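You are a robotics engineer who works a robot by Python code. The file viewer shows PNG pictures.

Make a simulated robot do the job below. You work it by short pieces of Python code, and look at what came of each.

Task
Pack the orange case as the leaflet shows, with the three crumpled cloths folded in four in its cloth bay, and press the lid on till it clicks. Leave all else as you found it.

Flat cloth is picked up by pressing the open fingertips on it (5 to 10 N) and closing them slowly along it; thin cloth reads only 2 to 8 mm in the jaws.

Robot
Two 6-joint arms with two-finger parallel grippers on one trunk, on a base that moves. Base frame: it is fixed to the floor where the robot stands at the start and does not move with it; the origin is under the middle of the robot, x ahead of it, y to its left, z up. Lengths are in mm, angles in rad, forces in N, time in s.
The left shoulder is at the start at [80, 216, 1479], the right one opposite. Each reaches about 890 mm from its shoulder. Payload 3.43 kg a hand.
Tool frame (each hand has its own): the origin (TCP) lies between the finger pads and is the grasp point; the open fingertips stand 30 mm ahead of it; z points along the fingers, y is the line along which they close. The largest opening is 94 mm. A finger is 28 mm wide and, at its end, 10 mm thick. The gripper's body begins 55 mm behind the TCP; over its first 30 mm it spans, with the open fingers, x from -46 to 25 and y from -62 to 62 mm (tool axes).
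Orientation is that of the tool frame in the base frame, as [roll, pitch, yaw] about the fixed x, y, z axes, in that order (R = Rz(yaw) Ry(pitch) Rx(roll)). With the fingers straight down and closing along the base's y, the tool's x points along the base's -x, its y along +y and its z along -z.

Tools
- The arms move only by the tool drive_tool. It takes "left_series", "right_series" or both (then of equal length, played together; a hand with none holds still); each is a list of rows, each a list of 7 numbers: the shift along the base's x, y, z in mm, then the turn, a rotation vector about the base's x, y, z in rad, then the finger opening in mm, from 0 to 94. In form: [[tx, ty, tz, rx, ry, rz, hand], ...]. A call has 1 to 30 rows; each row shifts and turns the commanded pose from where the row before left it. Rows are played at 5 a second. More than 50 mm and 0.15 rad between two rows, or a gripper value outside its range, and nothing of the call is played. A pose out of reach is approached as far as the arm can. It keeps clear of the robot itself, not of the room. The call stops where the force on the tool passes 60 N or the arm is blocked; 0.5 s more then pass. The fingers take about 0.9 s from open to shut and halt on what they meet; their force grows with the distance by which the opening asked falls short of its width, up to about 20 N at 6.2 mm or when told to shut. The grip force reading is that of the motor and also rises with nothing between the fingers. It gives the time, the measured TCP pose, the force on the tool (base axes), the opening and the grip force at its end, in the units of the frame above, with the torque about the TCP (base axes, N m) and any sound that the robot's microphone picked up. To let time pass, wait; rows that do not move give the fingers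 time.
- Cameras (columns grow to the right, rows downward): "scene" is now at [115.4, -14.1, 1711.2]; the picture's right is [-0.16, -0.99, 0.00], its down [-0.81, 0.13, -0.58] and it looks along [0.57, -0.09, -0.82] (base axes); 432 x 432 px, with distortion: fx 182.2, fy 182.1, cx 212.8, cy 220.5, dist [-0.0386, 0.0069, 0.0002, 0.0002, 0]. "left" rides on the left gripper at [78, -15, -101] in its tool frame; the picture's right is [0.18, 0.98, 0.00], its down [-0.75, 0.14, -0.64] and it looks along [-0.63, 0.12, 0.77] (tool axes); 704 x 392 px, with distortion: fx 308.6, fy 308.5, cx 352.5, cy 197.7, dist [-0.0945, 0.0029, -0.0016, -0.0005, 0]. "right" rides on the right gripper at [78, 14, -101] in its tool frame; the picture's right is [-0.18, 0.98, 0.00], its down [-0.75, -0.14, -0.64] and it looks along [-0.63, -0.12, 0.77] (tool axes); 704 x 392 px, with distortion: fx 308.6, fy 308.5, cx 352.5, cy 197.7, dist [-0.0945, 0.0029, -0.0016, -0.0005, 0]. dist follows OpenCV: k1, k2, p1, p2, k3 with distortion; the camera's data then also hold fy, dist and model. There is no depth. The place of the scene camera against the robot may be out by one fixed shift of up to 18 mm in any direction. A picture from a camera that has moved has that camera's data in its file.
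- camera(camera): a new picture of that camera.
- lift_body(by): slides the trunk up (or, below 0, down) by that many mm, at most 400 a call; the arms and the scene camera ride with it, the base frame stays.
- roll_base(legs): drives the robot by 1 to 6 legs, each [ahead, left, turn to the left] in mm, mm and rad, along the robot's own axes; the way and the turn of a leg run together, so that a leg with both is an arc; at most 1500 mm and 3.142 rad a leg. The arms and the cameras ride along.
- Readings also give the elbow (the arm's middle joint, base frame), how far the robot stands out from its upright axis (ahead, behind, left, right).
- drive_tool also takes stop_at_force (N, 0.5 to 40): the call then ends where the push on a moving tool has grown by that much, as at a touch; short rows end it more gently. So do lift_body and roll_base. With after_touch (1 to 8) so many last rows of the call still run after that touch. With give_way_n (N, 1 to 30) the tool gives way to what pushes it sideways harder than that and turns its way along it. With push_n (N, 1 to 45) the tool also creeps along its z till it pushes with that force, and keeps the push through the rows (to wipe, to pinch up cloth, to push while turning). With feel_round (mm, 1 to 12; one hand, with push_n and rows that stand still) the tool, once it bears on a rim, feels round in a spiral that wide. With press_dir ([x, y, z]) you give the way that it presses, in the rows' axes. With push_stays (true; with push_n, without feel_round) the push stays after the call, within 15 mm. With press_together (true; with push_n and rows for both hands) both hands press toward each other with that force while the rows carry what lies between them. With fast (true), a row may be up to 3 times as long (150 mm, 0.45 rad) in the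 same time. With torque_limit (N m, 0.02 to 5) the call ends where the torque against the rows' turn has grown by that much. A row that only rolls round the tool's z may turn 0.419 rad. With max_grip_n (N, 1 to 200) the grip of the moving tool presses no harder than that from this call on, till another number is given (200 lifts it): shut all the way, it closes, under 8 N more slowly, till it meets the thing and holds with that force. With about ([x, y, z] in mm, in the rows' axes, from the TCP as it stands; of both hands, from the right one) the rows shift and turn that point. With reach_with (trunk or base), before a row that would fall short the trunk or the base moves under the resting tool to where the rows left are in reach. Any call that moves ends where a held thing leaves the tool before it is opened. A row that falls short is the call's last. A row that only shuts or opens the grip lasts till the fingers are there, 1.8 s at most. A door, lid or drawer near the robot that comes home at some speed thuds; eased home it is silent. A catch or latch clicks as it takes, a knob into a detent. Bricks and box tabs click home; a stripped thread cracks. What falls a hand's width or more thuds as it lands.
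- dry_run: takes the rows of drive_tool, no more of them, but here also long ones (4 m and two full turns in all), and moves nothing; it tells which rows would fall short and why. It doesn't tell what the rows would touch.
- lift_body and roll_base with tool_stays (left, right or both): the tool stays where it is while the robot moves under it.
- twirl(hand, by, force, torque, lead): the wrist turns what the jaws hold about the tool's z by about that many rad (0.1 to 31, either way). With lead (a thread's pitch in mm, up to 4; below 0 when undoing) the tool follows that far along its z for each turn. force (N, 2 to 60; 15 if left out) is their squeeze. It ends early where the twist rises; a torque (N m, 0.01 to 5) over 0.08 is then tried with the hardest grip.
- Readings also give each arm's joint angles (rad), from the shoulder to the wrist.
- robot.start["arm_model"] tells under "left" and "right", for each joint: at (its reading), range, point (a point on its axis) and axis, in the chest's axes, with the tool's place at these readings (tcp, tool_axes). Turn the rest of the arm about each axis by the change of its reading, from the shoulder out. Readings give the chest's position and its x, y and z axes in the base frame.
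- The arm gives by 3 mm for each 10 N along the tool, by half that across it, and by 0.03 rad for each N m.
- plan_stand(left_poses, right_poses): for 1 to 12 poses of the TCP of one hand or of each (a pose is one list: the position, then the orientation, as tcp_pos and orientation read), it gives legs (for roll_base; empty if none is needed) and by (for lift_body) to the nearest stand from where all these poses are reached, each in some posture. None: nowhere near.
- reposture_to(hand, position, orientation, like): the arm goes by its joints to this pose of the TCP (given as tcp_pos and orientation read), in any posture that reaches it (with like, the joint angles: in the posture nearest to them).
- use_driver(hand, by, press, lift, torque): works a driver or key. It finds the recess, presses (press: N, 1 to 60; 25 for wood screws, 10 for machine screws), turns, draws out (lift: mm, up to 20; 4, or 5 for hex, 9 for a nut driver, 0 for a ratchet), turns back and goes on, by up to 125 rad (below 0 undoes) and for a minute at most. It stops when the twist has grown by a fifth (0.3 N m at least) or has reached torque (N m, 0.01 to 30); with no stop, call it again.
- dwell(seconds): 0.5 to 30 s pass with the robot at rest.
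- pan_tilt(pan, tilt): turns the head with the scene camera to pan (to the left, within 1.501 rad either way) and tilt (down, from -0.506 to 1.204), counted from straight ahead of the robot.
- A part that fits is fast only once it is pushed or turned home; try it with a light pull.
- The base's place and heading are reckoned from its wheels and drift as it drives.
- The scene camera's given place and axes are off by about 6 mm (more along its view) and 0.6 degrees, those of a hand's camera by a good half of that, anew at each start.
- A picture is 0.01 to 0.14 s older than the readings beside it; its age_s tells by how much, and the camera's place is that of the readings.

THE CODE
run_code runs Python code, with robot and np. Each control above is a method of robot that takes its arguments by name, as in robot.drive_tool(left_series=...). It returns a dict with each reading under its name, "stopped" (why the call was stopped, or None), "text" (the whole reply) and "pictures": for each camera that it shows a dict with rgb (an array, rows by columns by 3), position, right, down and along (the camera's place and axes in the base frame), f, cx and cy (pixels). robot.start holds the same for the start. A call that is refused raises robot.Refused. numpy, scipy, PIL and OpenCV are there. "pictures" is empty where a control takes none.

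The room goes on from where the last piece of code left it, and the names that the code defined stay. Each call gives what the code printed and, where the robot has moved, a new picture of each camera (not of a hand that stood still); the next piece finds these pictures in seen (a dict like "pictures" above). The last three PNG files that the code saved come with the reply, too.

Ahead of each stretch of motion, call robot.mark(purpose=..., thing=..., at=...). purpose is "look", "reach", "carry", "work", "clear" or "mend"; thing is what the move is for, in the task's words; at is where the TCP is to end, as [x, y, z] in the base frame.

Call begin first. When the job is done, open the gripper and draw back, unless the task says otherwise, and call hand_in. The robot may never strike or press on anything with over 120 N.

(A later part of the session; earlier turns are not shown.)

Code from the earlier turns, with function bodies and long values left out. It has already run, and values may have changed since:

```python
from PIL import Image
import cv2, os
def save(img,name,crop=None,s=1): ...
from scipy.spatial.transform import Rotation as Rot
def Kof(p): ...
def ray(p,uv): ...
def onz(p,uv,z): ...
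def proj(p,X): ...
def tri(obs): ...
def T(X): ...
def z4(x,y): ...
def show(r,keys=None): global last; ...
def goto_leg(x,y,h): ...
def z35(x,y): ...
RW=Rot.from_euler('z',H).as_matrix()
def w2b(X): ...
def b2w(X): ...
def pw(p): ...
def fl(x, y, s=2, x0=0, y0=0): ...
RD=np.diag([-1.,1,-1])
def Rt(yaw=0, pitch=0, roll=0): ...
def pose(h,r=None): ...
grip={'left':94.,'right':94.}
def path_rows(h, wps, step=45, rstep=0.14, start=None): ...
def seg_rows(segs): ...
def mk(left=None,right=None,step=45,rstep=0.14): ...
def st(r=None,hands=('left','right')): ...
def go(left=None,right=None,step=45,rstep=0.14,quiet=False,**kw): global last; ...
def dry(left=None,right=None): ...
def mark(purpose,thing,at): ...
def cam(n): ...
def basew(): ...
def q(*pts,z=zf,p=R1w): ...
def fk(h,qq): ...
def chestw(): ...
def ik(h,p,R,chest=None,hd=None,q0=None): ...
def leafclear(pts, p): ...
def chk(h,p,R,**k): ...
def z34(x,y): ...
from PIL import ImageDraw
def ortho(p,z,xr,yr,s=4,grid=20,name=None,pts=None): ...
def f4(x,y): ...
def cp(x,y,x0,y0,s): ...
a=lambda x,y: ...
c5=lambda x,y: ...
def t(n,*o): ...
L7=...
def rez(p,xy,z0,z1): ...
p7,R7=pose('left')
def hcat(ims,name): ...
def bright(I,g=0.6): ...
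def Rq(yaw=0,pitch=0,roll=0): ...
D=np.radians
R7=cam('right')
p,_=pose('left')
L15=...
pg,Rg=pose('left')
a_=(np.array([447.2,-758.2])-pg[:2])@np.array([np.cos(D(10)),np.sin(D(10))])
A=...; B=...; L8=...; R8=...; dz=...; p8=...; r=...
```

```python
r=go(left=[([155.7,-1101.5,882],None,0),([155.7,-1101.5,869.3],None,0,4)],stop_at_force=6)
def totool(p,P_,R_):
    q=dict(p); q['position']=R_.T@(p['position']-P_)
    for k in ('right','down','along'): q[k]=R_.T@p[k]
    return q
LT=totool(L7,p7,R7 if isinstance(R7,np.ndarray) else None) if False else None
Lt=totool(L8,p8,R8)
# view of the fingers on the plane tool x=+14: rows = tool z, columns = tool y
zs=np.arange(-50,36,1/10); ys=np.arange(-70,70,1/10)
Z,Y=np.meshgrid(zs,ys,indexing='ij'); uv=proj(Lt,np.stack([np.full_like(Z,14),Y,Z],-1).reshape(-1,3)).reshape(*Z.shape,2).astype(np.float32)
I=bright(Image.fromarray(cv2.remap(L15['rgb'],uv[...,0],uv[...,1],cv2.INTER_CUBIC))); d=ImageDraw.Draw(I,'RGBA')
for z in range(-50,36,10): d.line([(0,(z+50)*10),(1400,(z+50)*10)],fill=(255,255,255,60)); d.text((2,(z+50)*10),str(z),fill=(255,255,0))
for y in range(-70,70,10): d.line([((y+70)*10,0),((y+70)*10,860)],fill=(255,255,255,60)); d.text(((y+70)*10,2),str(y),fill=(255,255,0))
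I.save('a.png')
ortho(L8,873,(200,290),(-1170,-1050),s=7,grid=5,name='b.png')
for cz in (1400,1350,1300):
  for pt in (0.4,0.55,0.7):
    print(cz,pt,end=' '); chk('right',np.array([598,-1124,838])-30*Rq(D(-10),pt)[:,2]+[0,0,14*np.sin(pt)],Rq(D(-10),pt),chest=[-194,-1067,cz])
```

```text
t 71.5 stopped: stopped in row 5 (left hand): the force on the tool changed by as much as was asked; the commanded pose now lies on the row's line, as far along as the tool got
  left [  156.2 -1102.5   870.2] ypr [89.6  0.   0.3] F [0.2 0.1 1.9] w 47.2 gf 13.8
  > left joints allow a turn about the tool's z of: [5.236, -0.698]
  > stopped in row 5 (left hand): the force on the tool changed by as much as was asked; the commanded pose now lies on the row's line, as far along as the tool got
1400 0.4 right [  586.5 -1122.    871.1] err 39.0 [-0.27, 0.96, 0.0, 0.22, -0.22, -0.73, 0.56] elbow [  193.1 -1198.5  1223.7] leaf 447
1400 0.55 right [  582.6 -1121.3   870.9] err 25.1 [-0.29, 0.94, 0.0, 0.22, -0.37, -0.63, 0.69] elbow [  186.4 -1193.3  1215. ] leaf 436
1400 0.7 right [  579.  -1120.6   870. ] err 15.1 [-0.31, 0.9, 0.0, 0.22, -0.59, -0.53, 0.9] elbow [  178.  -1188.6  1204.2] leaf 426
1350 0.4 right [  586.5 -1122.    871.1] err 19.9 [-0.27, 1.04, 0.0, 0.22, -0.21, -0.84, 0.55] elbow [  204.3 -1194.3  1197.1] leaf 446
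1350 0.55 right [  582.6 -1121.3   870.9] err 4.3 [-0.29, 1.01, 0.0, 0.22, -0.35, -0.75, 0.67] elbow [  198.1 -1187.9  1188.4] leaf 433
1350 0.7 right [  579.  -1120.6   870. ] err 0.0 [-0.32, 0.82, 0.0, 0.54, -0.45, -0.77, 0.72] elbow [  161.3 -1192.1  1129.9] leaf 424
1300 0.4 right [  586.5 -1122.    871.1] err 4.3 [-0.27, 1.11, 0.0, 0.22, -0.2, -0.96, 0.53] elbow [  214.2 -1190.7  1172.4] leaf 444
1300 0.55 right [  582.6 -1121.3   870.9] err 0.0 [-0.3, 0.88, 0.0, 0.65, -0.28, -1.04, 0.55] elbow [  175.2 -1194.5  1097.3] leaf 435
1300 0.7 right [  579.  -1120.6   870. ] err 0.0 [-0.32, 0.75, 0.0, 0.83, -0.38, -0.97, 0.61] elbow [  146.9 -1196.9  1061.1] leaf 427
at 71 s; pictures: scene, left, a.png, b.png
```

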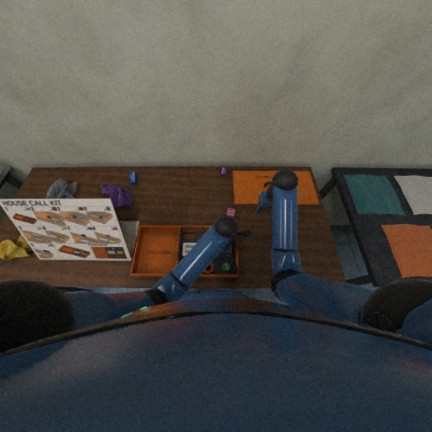

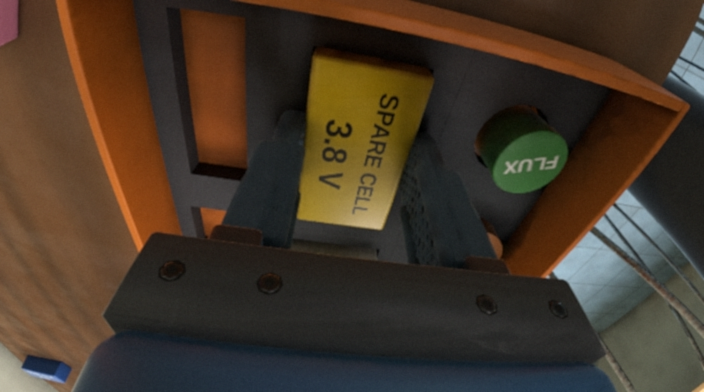

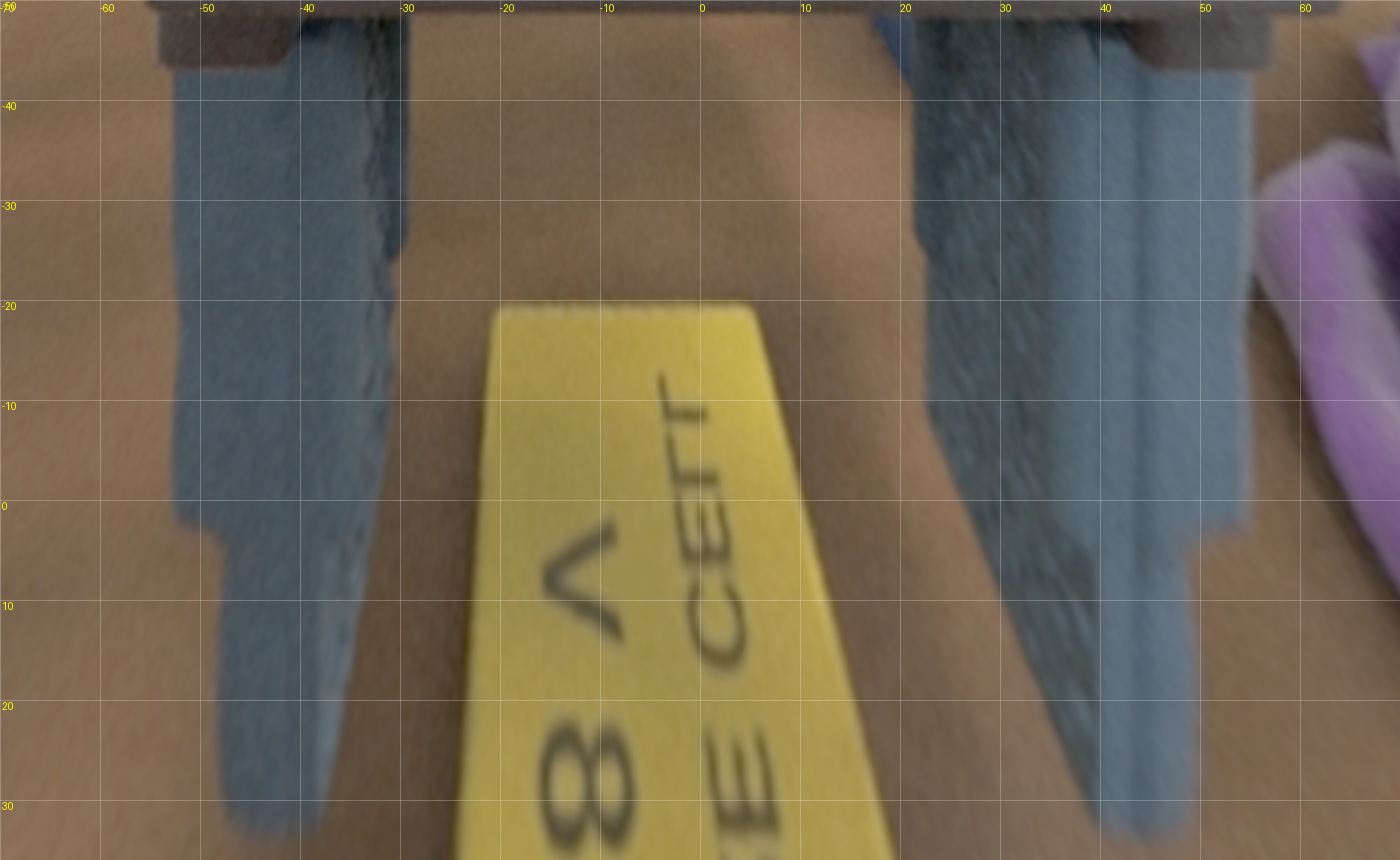

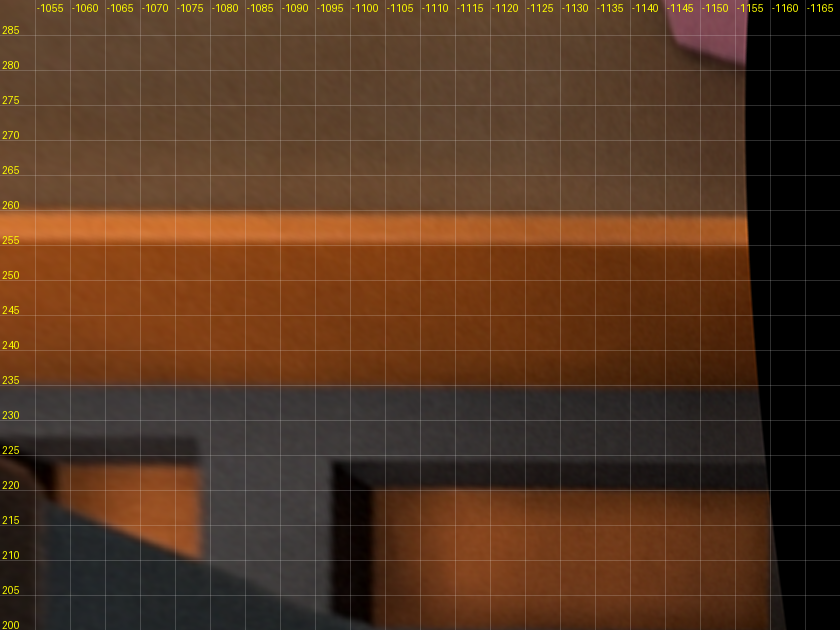

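```python
C=[-194,-1067,1330]
def tipTCP(c,R,low):
    # TCP such that the fingertips' middle is over c and their lowest corner at height low
    return np.array([c[0],c[1],low+14*abs(R[2,0])])-30*R[:,2]
chk('right',tipTCP((598,-1124),Rq(D(-10),.55),833),Rq(D(-10),.55),chest=C)
chk('right',tipTCP((222,-954),Rq(D(90),.55),843),Rq(D(90),.55),chest=C)
chk('right',tipTCP((222,-954),Rq(D(90),.55),895),Rq(D(90),.55),chest=C)
chk('right',[400,-1060,935],Rq(D(40),.55),chest=C)
chk('right',[339,-1150,866],Rq(D(-16),.3),chest=C)
chk('right',[222,-1026,915],Rq(0,.3),chest=C);chk('right',[222,-1026,915],Rq(0,.15),chest=C)
chk('left',[340,-830,1010],Rq(D(10),.55));chk('left',[340,-830,940],Rq(D(10),.55),chest=C)
chk('right',[500,-1125,1010],Rq(D(-10),.55))
```

```text
right [  582.6 -1121.3   865.9] err 0.0 [-0.3, 0.97, 0.0, 0.35, -0.32, -0.85, 0.63] elbow [  191.6 -1189.5  1155.6] leaf 433
right [ 222.  -969.7  875.9] err 0.0 [-0.55, 0.13, 0.0, 1.79, 0.46, -1.61, -0.93] elbow [  -43.  -1239.    975.6] leaf 264
right [ 222.  -969.7  927.9] err 0.0 [-0.55, 0.17, 0.0, 1.91, 0.47, -1.75, -0.86] elbow [  -29.7 -1230.9   979.7] leaf 259
right [  400 -1060   935] err 0.0 [-0.34, 0.35, 0.0, 1.68, 0.18, -1.51, -0.32] elbow [   34.4 -1229.7  1001.9] leaf 396
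right [  339 -1150   866] err 0.0 [-0.36, 0.21, 0.0, 1.72, -0.18, -1.69, 0.6] elbow [   -9.2 -1242.9   983.6] leaf 420
right [  222 -1026   915] err 0.0 [-0.75, 0.14, 0.0, 1.98, -0.21, -1.89, 0.66] elbow [  -50.9 -1223.6   976.3] leaf 311
right [  222 -1026   915] err 3.3 [-0.7, 0.19, 0.0, 1.92, -0.11, -1.99, 0.65] elbow [  -32.8 -1214.2   981.8] leaf 312
left [ 340 -830 1010] err 0.0 [0.01, 0.07, 0.0, 2.08, -0.09, -1.61, 0.14] elbow [ -50.8 -851.2 1040.5] leaf 126
left [ 340 -830  940] err 0.0 [0.01, 0.07, 0.0, 2.08, -0.09, -1.61, 0.14] elbow [ -51.3 -850.8  971.4] leaf 129
right [  500 -1125  1010] err 0.0 [-0.34, 0.57, 0.0, 1.34, -0.26, -1.42, 0.48] elbow [   99.8 -1208.7  1114.5] leaf 420
at 71 s; pictures: none, as the robot has not moved
```

```python
p,_=pose('left')
mark('clear','the yellow part',[340,-840,1010])
r=go(left=[(None,None,56,2),(p+[0,0,35],None,56),(p+[10,10,65],None,56)],quiet=True)
L16=cam('left')
r=go(left=[([340,-840,1010],Rq(D(15),.55),56)],quiet=True)
mark('reach','the purple part',[583,-1121,866])
r=go(right=[([500,-1125,1010],Rq(D(-10),.55),50)],quiet=True)
R8_=cam('right')
r=robot.lift_body(by=-70); last=r
r=go(right=[([562,-1118,900],Rq(D(-10),.55),50)])
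R9=cam('right'); L17=cam('left')
A=ortho(L16,839,(40,260),(-1170,-1000),s=3.3,grid=10); B=ortho(R9,843,(555,645),(-1170,-1080),s=8,grid=10)
hcat([bright(A),bright(B)],'a.png')
```

```text
t 77.8 stopped: None
  right [  561.6 -1116.8   899.6] ypr [-11.7 -30.9  -6.3] F [-0.7  0.1  1.4] w 49.8 gf 0.0
  > right joints allow a turn about the tool's z of: [2.443, -3.491]
  > the right forearm leant on something, up to 10 N
at 78 s; pictures: scene, right, left, a.png
```

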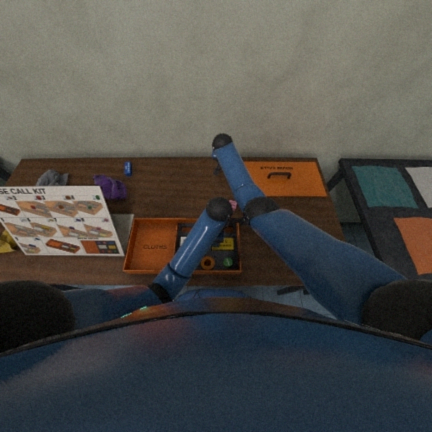

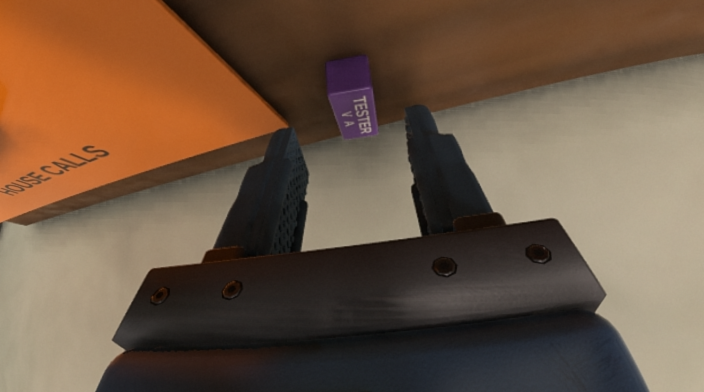

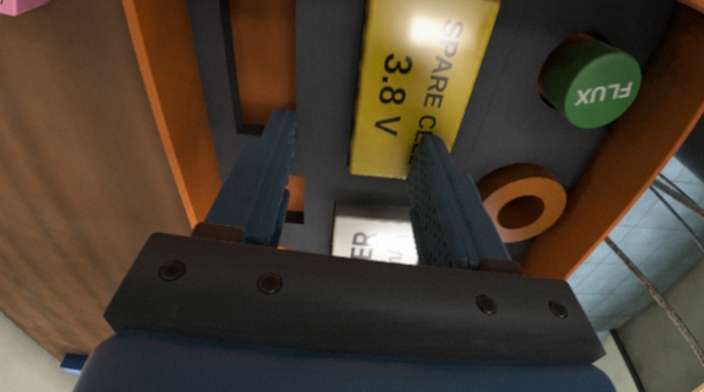

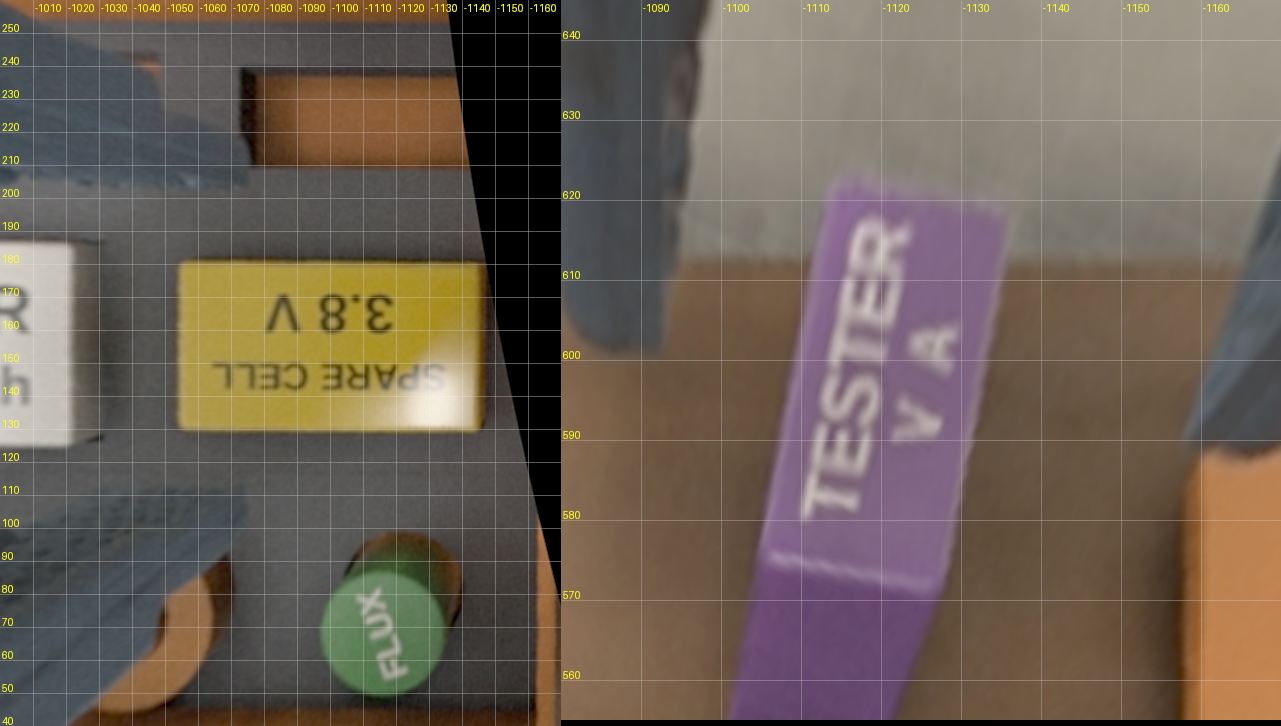

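```python
print(last['text']); st(); print(L16['position'],L17['position'])
for h in ('left','right'):
    c,hh=chestw(); print(h,fk(h,np.array(last[h+'_joint angles']))[2][[1,3,5]]+c)
S4=cam('scene'); save(S4['rgb'],'a.png',(90,120,330,300),6)
```

```text
time: 77.8
left_tcp_pos: [1204.8, -911.0, 878.4]
left_orientation: [-3.133, 0.026, -1.232]
left_force: [-1.3, 5.3, 24.9]
left_torque: [-0.48, 0.69, -0.11]
left_grip_width: 55.9
left_gripper_force: 0.0
left_joint angles: [-0.665, 0.093, 0.0, 1.951, -0.03, -2.051, 2.135]
left_elbow: [915.0, -846.0, 972.0]
right_tcp_pos: [1570.5, -789.1, 899.6]
right_orientation: [-3.138, 0.55, -2.885]
right_force: [-0.7, -0.2, 1.4]
right_torque: [-0.1, 0.11, 0.11]
right_grip_width: 49.8
right_gripper_force: 0.0
right_joint angles: [-0.316, 0.784, 0.0, 0.826, -0.276, -1.131, 0.545]
right_elbow: [1233.0, -1031.0, 1099.0]
right joints allow a turn about the tool's z of: [2.443, -3.491]
the right forearm leant on something, up to 10 N
trunk travel left (down, up): [-661.0, 179.0]
robot x, y, heading: [864.0, -1061.6, 0.432]
stands out: [790.0, 350.0, 350.0, 380.0]
chest position: [861.4, -1058.8, 1328.8]
chest axes: [[0.9102, 0.4143, 0.0011], [-0.4143, 0.9102, -0.0008], [-0.0013, 0.0002, 1.0]]
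head pan, tilt: [0.002, 1.101]
t 77.8 stopped: None
  left [  178.4 -1075.1   878.4] ypr [84.8 -0.6  1.4] F [ 1.   5.4 24.9] w 55.9 gf 0.0
  right [  561.6 -1116.8   899.6] ypr [-11.7 -30.9  -6.3] F [-0.7  0.1  1.4] w 49.8 gf 0.0
  > right joints allow a turn about the tool's z of: [2.443, -3.491]
  > the right forearm leant on something, up to 10 N
[  180.7 -1169.5  1036.5] [  185.  -1156.2   978. ]
left [[ -115.7  -850.6  1329. ]
 [  -60.1  -894.1   971.6]
 [  175.6 -1079.   1083.5]]
right [[ -115.7 -1281.9  1329. ]
 [  152.5 -1194.2  1098.6]
 [  455.5 -1095.1  1074.1]]
at 78 s; pictures: a.png
```

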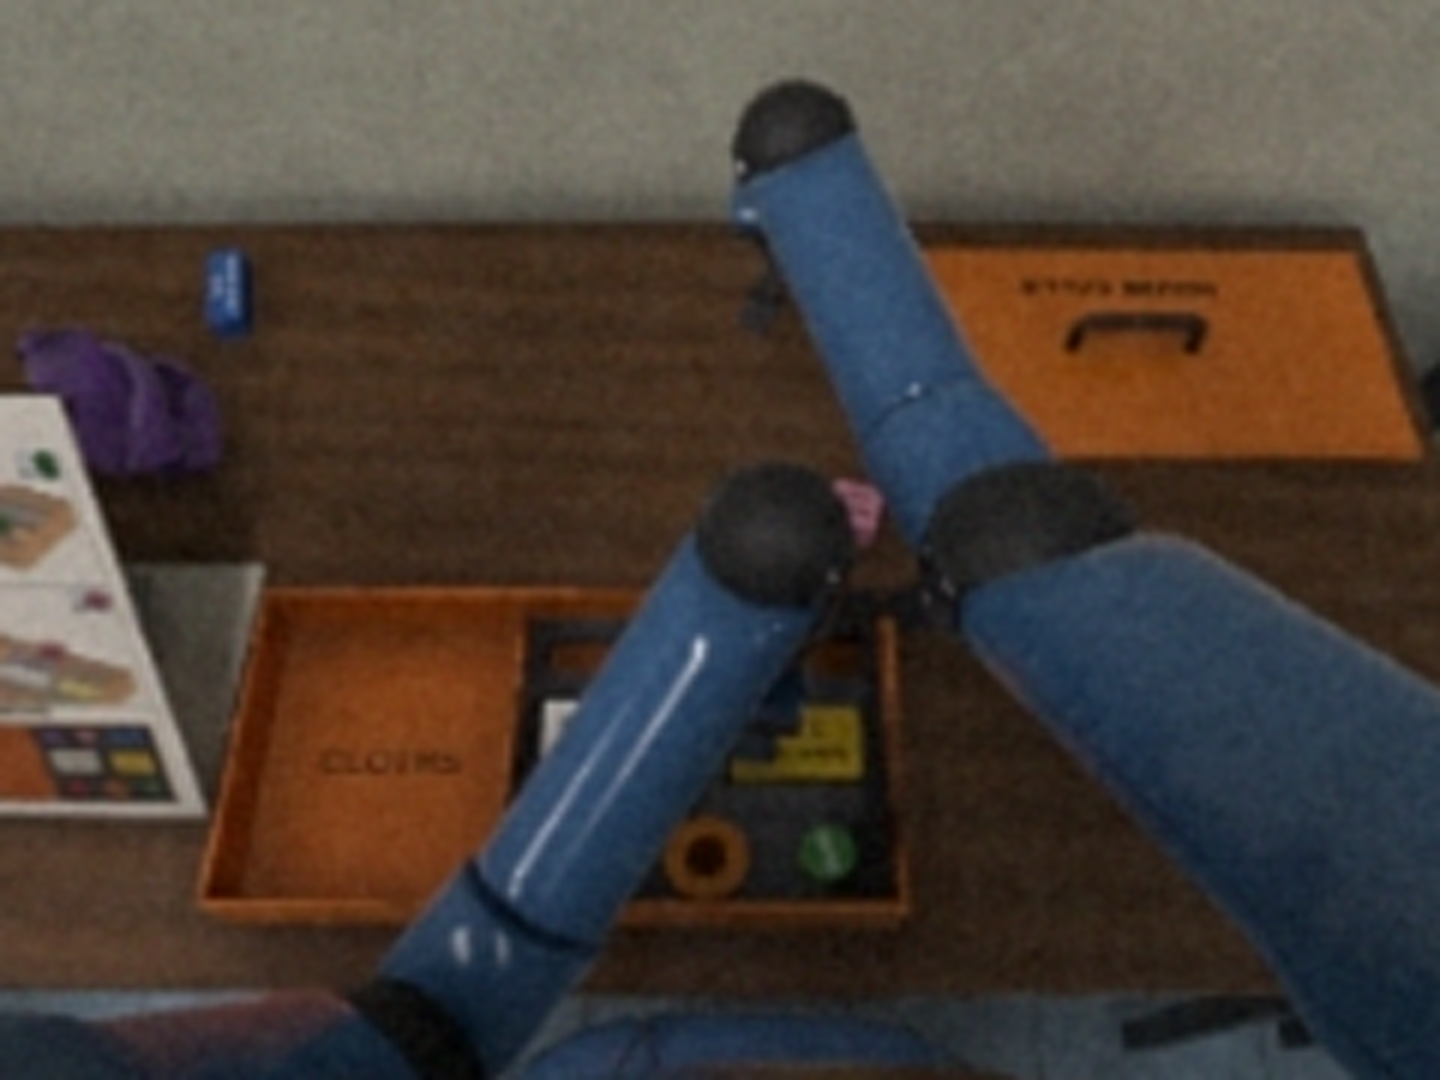

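```python
class Halt(Exception): pass
def go(left=None,right=None,step=45,rstep=0.14,quiet=False,check=True,tol=4,**kw):
    global last
    rl,rr=mk(left,right,step,rstep); n=len(rl or rr)
    hands=[h for h,x in (('left',rl),('right',rr)) if x]
    for i in range(0,n,30):
        a={}
        if rl: a['left_series']=rl[i:i+30]
        if rr: a['right_series']=rr[i:i+30]
        if check and any(np.abs(np.array(x)[:,:6]).max()>1e-6 for x in a.values()):
            tx=robot.dry_run(**a)['text']
            if not tx.startswith('every row is in reach'): raise Halt('DRY: '+tx)
        r=robot.drive_tool(**a,**kw); last=r
        if rl: grip['left']=rl[min(n,i+30)-1][6]
        if rr: grip['right']=rr[min(n,i+30)-1][6]
        if r['stopped']: break
    extra=[l for l in r['text'].split('\n') if not l.split(':')[0].startswith(('left_','right_','time','trunk travel','robot x','stands out','chest','head pan','left joints allow','right joints allow'))]
    free=not any(k in kw for k in ('stop_at_force','push_n','give_way_n'))
    miss=[]
    for h,w in (('left',left),('right',right)):
        tg=[x[0] for x in (w or []) if x[0] is not None]
        if tg and free and np.linalg.norm(pose(h)[0]-np.array(tg[-1]))>tol: miss.append(h)
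    if not quiet or r['stopped'] or extra or miss: st(r,hands)
    if free and (r['stopped'] or miss): raise Halt('stopped or short: %s'%miss)
    return r
def st(r=None,hands=('left','right')):
    r=r or last
    print('t',r['time'],'stopped:',r['stopped']) if r['stopped'] else None
    for h in hands:
        p,R=pose(h,r); e=np.degrees(Rot.from_matrix(R@RD.T).as_euler('ZYX')); e[1]*=-1
        print(' ',h,p,'ypr',np.round(e,1),'F',np.array(r[h+'_force'])@RW,'w',r[h+'_grip_width'],'gf',r[h+'_gripper_force'])
    for l in r['text'].split('\n'):
        k=l.split(':')[0]
        if not (k.startswith(('left_','right_','time','trunk travel','robot x','stands out','chest','head pan','left joints allow','right joints allow','stopped'))): print('  >',l)
p,R=pose('left')
def lean(R,az,a): return Rot.from_rotvec(a*np.array([np.sin(az),-np.cos(az),0])).as_matrix()@R   # fingers swing toward azimuth az
R0=Rq(D(85))
wp=[(p+[0,0,18],lean(R0,D(-38),.14)),(p+[0,5,45],lean(R0,D(-38),.4)),([240,-980,945],lean(Rq(D(55)),D(-20),.55)),([340,-840,945],Rq(D(15),.55))]
for w in wp: chk('left',*w)
dry(left=wp)
```

```text
left [  178.4 -1075.1   896.4] err 0.0 [-0.65, 0.03, 0.0, 2.08, 0.0, -1.97, 2.14] elbow [ -75.8 -880.7  968. ] leaf 288
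left [  178.4 -1070.1   923.4] err 0.0 [-0.63, -0.09, 0.0, 2.26, 0.01, -1.77, 2.12] elbow [-112.6 -852.5  964.7] leaf 296
left [ 240 -980  945] err 0.0 [-0.35, -0.13, 0.0, 2.32, 0.0, -1.64, 1.31] elbow [-123.4 -847.8  964.8] leaf 248
left [ 340 -840  945] err 0.0 [-0.05, 0.09, 0.0, 2.08, -0.16, -1.64, 0.26] elbow [ -46.3 -854.1  971.2] leaf 146
every row is in reach
at 78 s; pictures: scene
```

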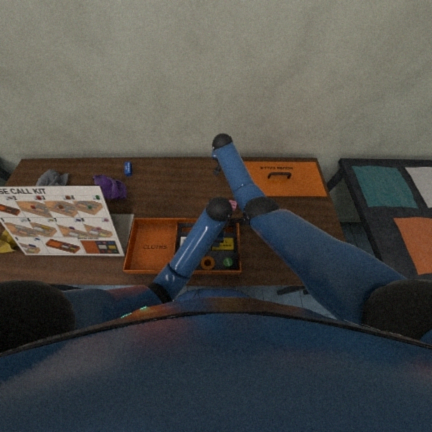

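```python
mark('mend','the left hand, off the yellow part',[340,-840,945])
r=go(left=wp); st()
R10=cam('right'); S4=cam('scene'); save(S4['rgb'],'a.png',(90,120,330,300),5)
bright(ortho(R10,843,(540,645),(-1170,-1080),s=8,grid=10)).save('b.png')
```

```text
left [ 339.  -839.9  935. ] ypr [14.8 31.8 -0.9] F [-1.4  0.4  0. ] w 56.2 gf 0.1
Traceback (most recent call last):
  File "code33", line 3, in <module>
    r=go(left=wp); st()
  File "code32", line 25, in go
    if free and (r['stopped'] or miss): raise Halt('stopped or short: %s'%miss)
                                        ^^^^^^^^^^^^^^^^^^^^^^^^^^^^^^^^^^^^^^^
Halt: stopped or short: ['left']
at 82 s; pictures: scene, left
```

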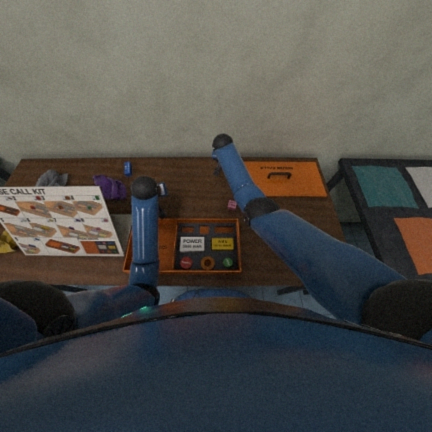

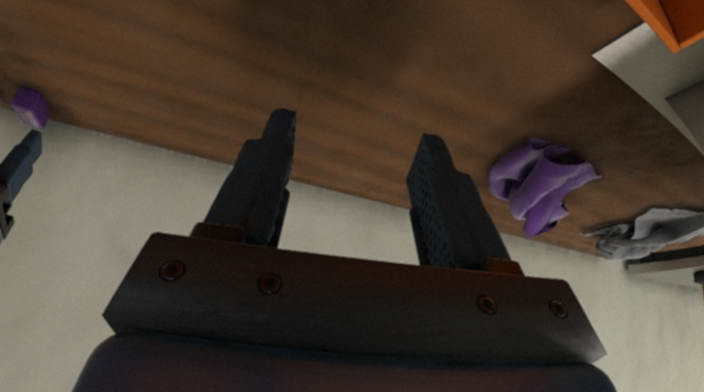

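```python
st()
R10=cam('right'); S4=cam('scene'); L18=cam('left'); save(S4['rgb'],'a.png',(110,190,260,290),7)
hcat([bright(ortho(R10,821,(555,680),(-1160,-1090),s=6,grid=10)),bright(ortho(R10,841,(555,680),(-1160,-1090),s=6,grid=10)),bright(ortho(L18,846,(555,680),(-1160,-1090),s=6,grid=10))],'b.png')
```

```text
left [ 339.  -839.9  935. ] ypr [14.8 31.8 -0.9] F [-1.4  0.4  0. ] w 56.2 gf 0.1
  right [  561.9 -1117.8   897.9] ypr [-9.9 31.4 -0.1] F [-0.5  0.6  0.7] w 49.8 gf 0.1
at 82 s; pictures: a.png, b.png
```

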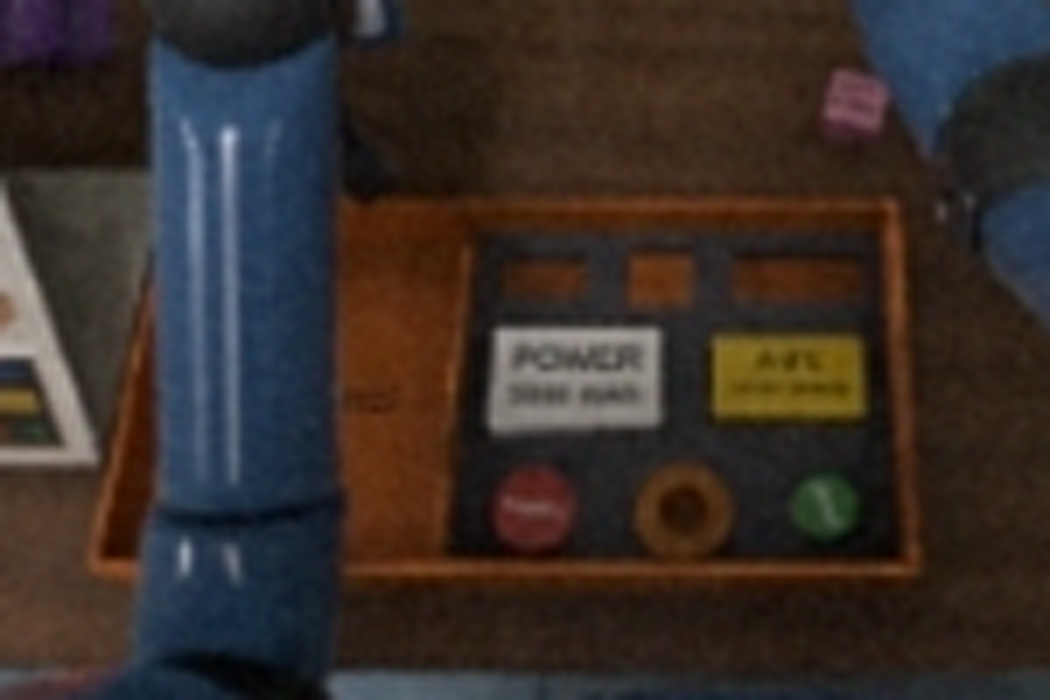

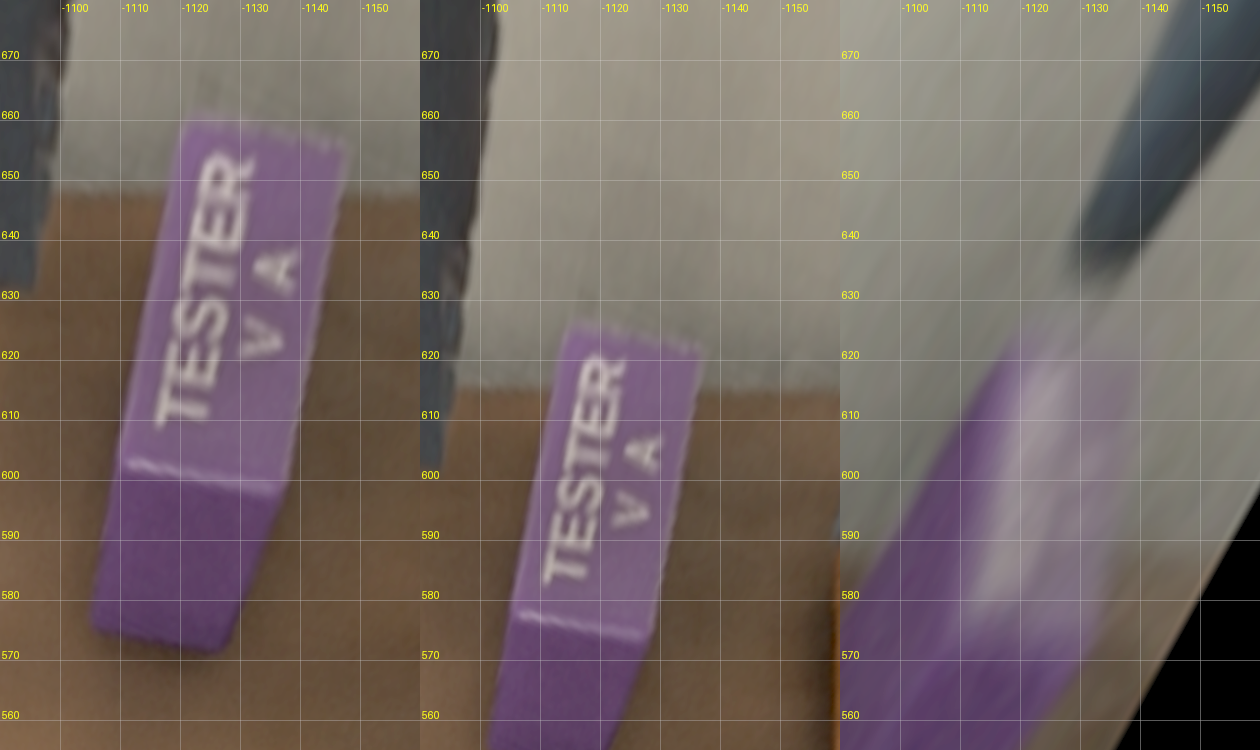

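```python
Rp=Rq(D(-10.2),.55); ax=np.array([np.cos(D(-10.2)),np.sin(D(-10.2))])
tg=tipTCP(np.array([598.5,-1121.8])+6*ax,Rp,832.5); print(tg)
mark('reach','the purple part',tg)
r=go(right=[(tg+[-3,0,15],Rp,46),(tg,Rp,46,2)],quiet=True)
r=go(right=[(None,None,0)],max_grip_n=12)
pg,Rg=pose('right'); R11=cam('right')
if r['right_grip_width']>18:
    Rp2=Rq(D(89.6),.55); t2=tipTCP((222.5,-954.5+6),Rp2,885)
    mark('carry','the purple part',t2-[0,0,42])
    r=go(right=[(pg+[-10,0,40],None,0),([470,-1090,935],Rq(D(15),.55),0),([260,-985,935],Rq(D(82),.55),0),(t2,Rp2,0)])
    R12=cam('right'); p8,R8=pose('right'); dz=p8[2]-pg[2]
    hcat([bright(ortho(R12,836,(185,265),(-1000,-910),s=8,grid=5)),bright(ortho(R12,843+dz,(185,265),(-1000,-910),s=8,grid=5))],'a.png')
```

```text
[  589.  -1120.1   865.4]
Traceback (most recent call last):
  File "code35", line 5, in <module>
    r=go(right=[(tg+[-3,0,15],Rp,46),(tg,Rp,46,2)],quiet=True)
  File "code32", line 13, in go
    if not tx.startswith('every row is in reach'): raise Halt('DRY: '+tx)
                                                   ^^^^^^^^^^^^^^^^^^^^^^
Halt: DRY: right hand would fall short: row 3 (row 3: the arm is stretched; short by 8.0 mm and 0.0 rad; the last pose is in reach with the trunk moved by -50.0 mm; with reach_with the robot looks for a place from which the rows are in reach)
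at 82 s; pictures: scene
```

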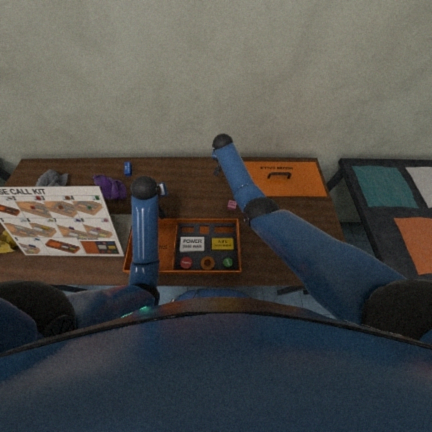

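```python
PT=.66
Rp=Rq(D(-10.2),PT)
tg=tipTCP(np.array([598.5,-1121.8])+6*ax,Rp,832.5); print(tg)
mark('reach','the purple part',tg)
r=go(right=[(tg+[-3,0,15],Rp,46),(tg,Rp,46,2)],quiet=True)
r=go(right=[(None,None,0)],max_grip_n=12)
pg,Rg=pose('right'); R11=cam('right')
if r['right_grip_width']>18:
    Rp2=Rq(D(89.6),PT); t2=tipTCP((222.5,-954.5+6),Rp2,885)
    mark('carry','the purple part',t2-[0,0,42])
    r=go(right=[(pg+[-10,0,40],None,0),([470,-1090,935],Rq(D(15),PT),0),([260,-985,935],Rq(D(82),PT),0),(t2,Rp2,0)])
    R12=cam('right'); p8,R8=pose('right'); dz=p8[2]-pg[2]
    hcat([bright(ortho(R12,836,(185,265),(-1000,-910),s=8,grid=5)),bright(ortho(R12,843+dz,(185,265),(-1000,-910),s=8,grid=5))],'a.png')
```

```text
[  586.3 -1119.6   864.8]
  right [  587.  -1119.7   865. ] ypr [-10.1  37.6   0.1] F [-0.9  0.5  0.6] w 23.2 gf 11.3
  right [ 221.3 -966.2  917.7] ypr [89.6 37.8 -0.3] F [0.4 0.6 2. ] w 23.2 gf 11.4
at 88 s; pictures: scene, right, a.png
```

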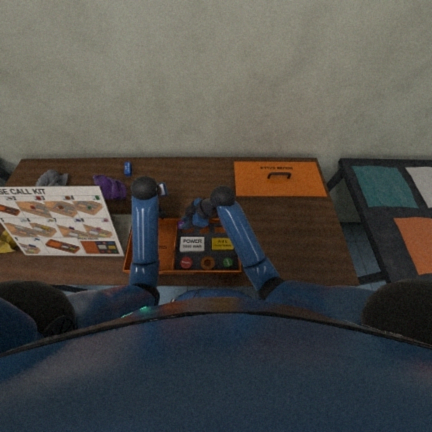

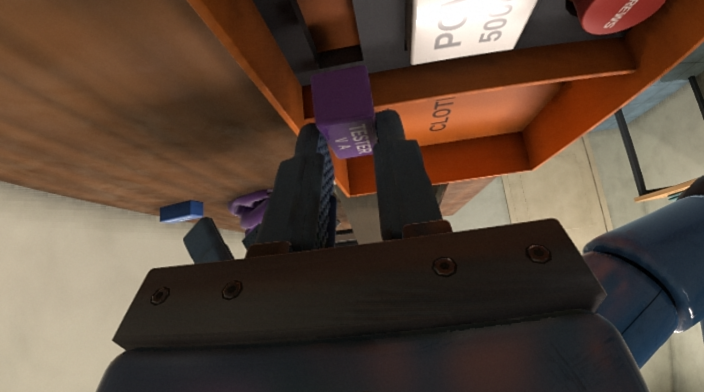

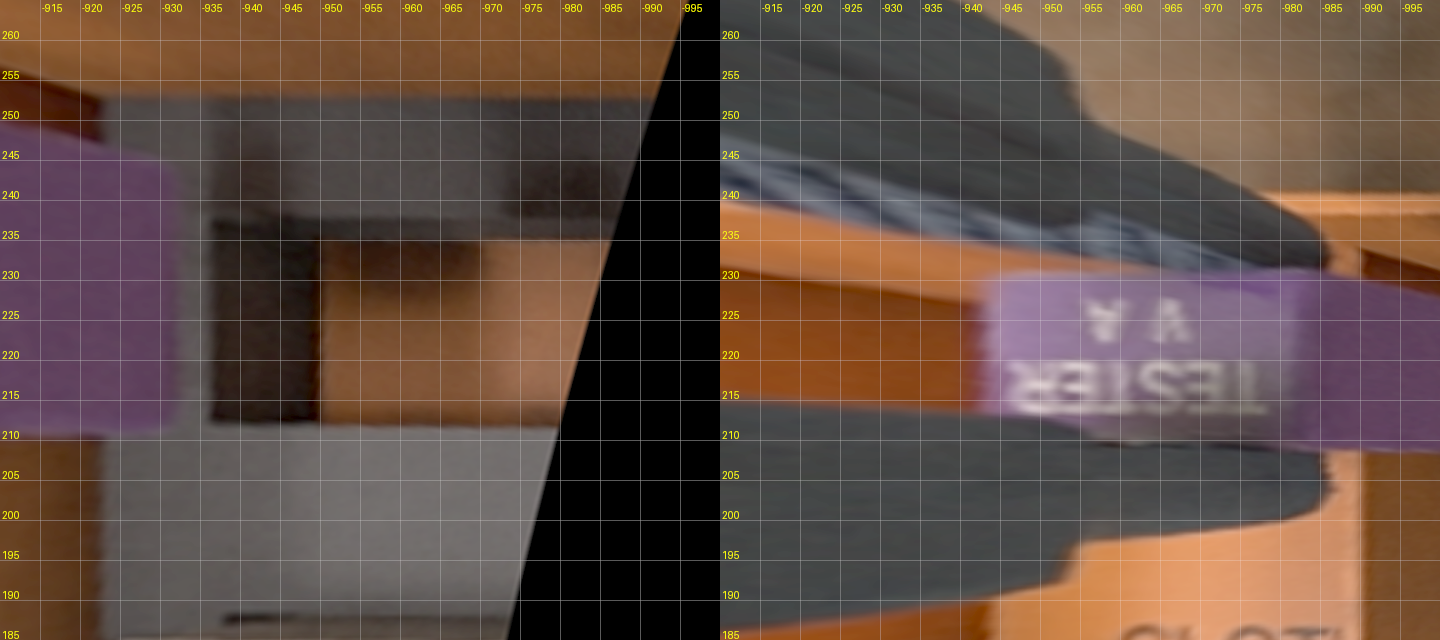

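```python
hcat([bright(Image.fromarray(cv2.resize(x['rgb'][40:180,290:410],None,fx=6,fy=6,interpolation=cv2.INTER_CUBIC))) for x in (R11,R12)],'a.png')
print(R11['position'],R12['position'])
```

```text
[  469.3 -1083.7   897.4] [  206.4 -1088.7   949.5]
at 88 s; pictures: a.png
```

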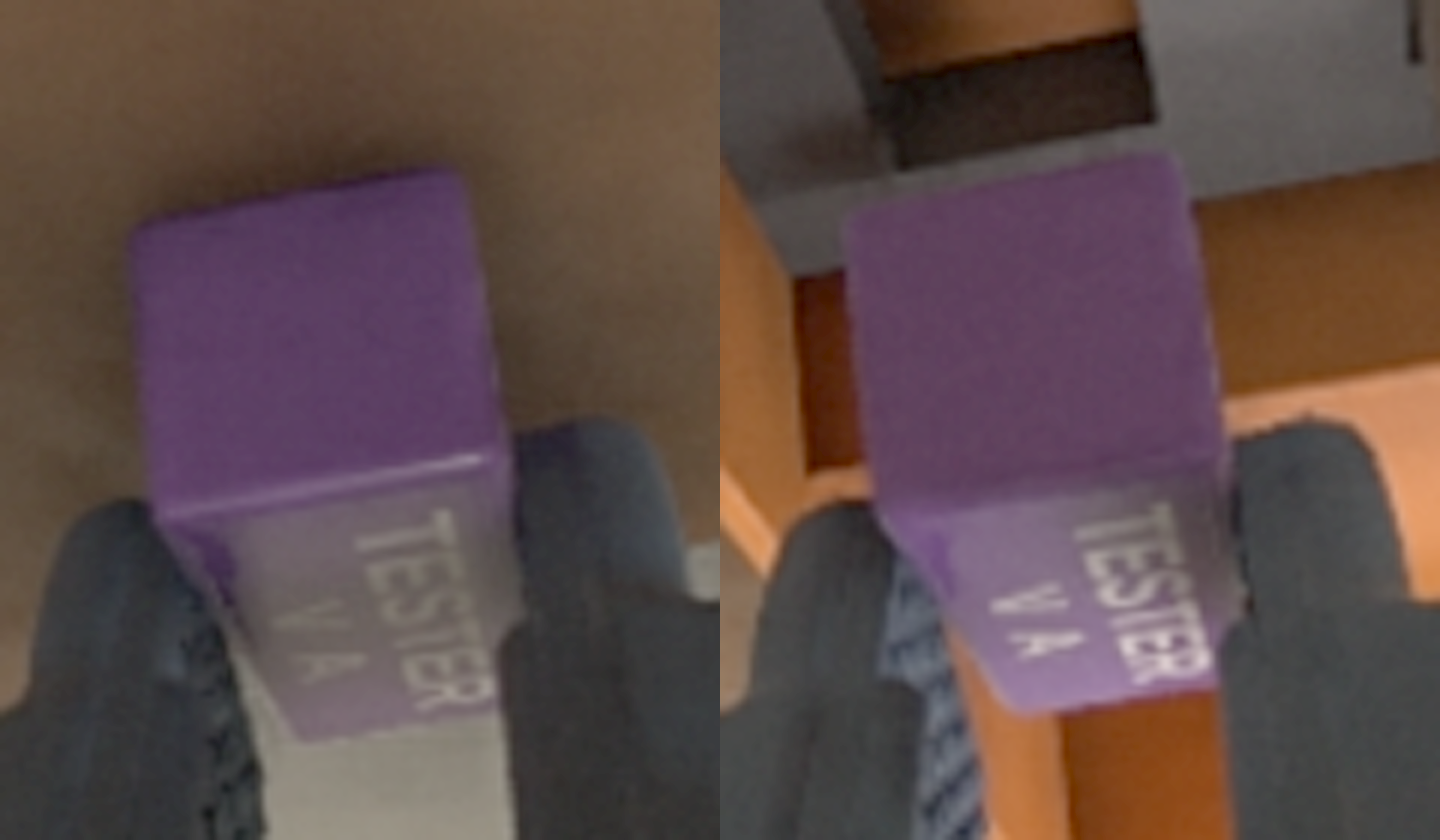

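```python
cpart=np.array([221.6,-955,886.]); Rn=Rq(D(89.6),PT+.055); dR=Rn@R8.T
c2=cpart+[3.6,-3,-32]; tg=c2+dR@(p8-cpart); print(tg)
r=go(right=[(tg+[0,0,12],Rn,0),(tg,Rn,0,2)])
R13=cam('right')
hcat([bright(ortho(R13,833,(200,255),(-1000,-950),s=13,grid=5)),bright(Image.fromarray(cv2.resize(R13['rgb'][30:150,290:410],None,fx=6,fy=6,interpolation=cv2.INTER_CUBIC)))],'a.png'); print(R13['position'])
```

```text
[ 225.1 -970.9  885. ]
  right [ 226.  -971.1  884.4] ypr [89.2 40.9  0.5] F [-0.9  0.3  1.9] w 23.2 gf 11.6
[  211.4 -1095.2   909.9]
at 89 s; pictures: scene, right, a.png
```

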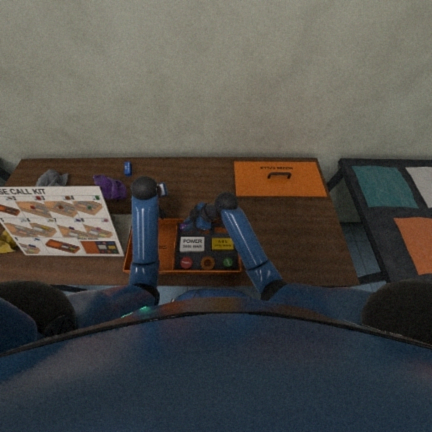

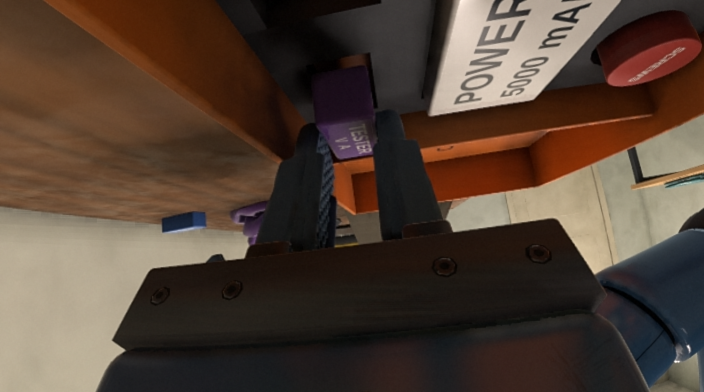

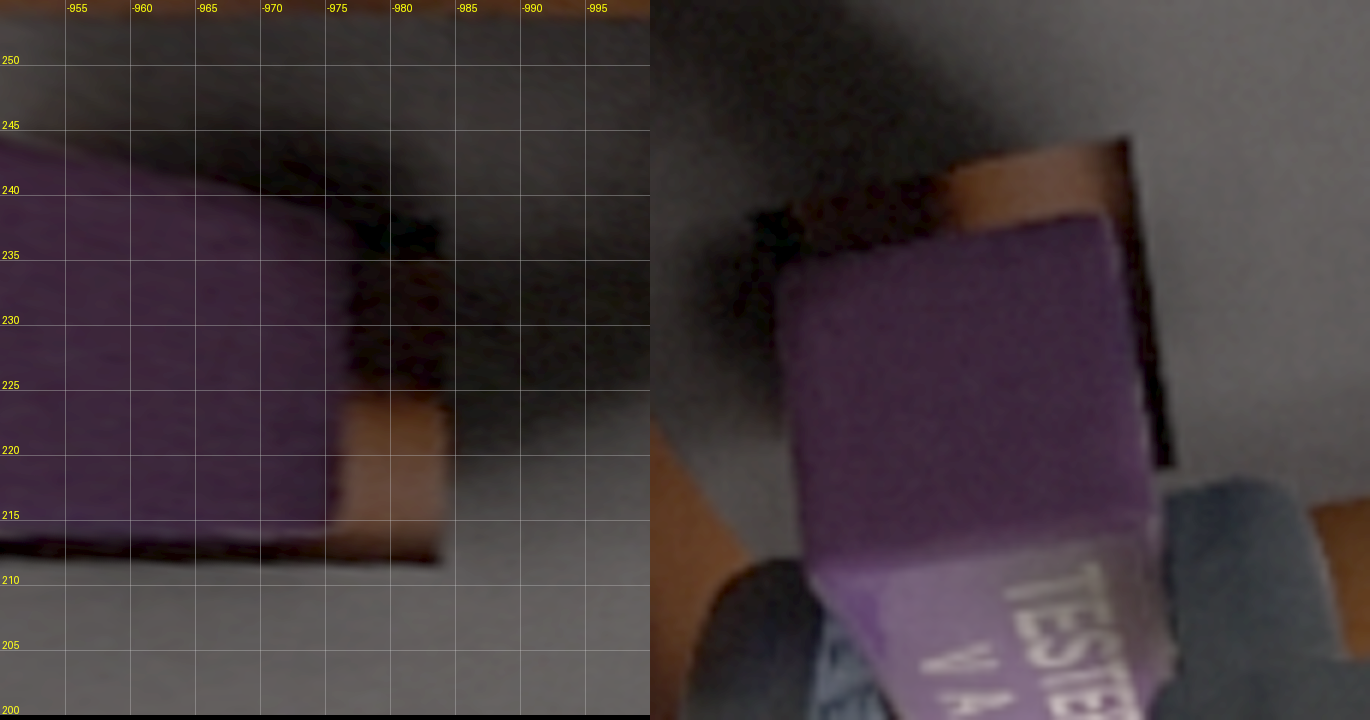

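```python
p,_=pose('right')
r=go(right=[(p+[-.4,.4,-10.5],None,0,5)],stop_at_force=5)
R14=cam('right')
hcat([bright(Image.fromarray(cv2.resize(x['rgb'][40:180,290:410],None,fx=6,fy=6,interpolation=cv2.INTER_CUBIC))) for x in (R13,R14)],'a.png')
```

```text
right [ 225.4 -971.2  874.1] ypr [89.1 40.8  0.5] F [-1.   0.5  0.9] w 23.2 gf 10.8
at 90 s; pictures: scene, right, a.png
```

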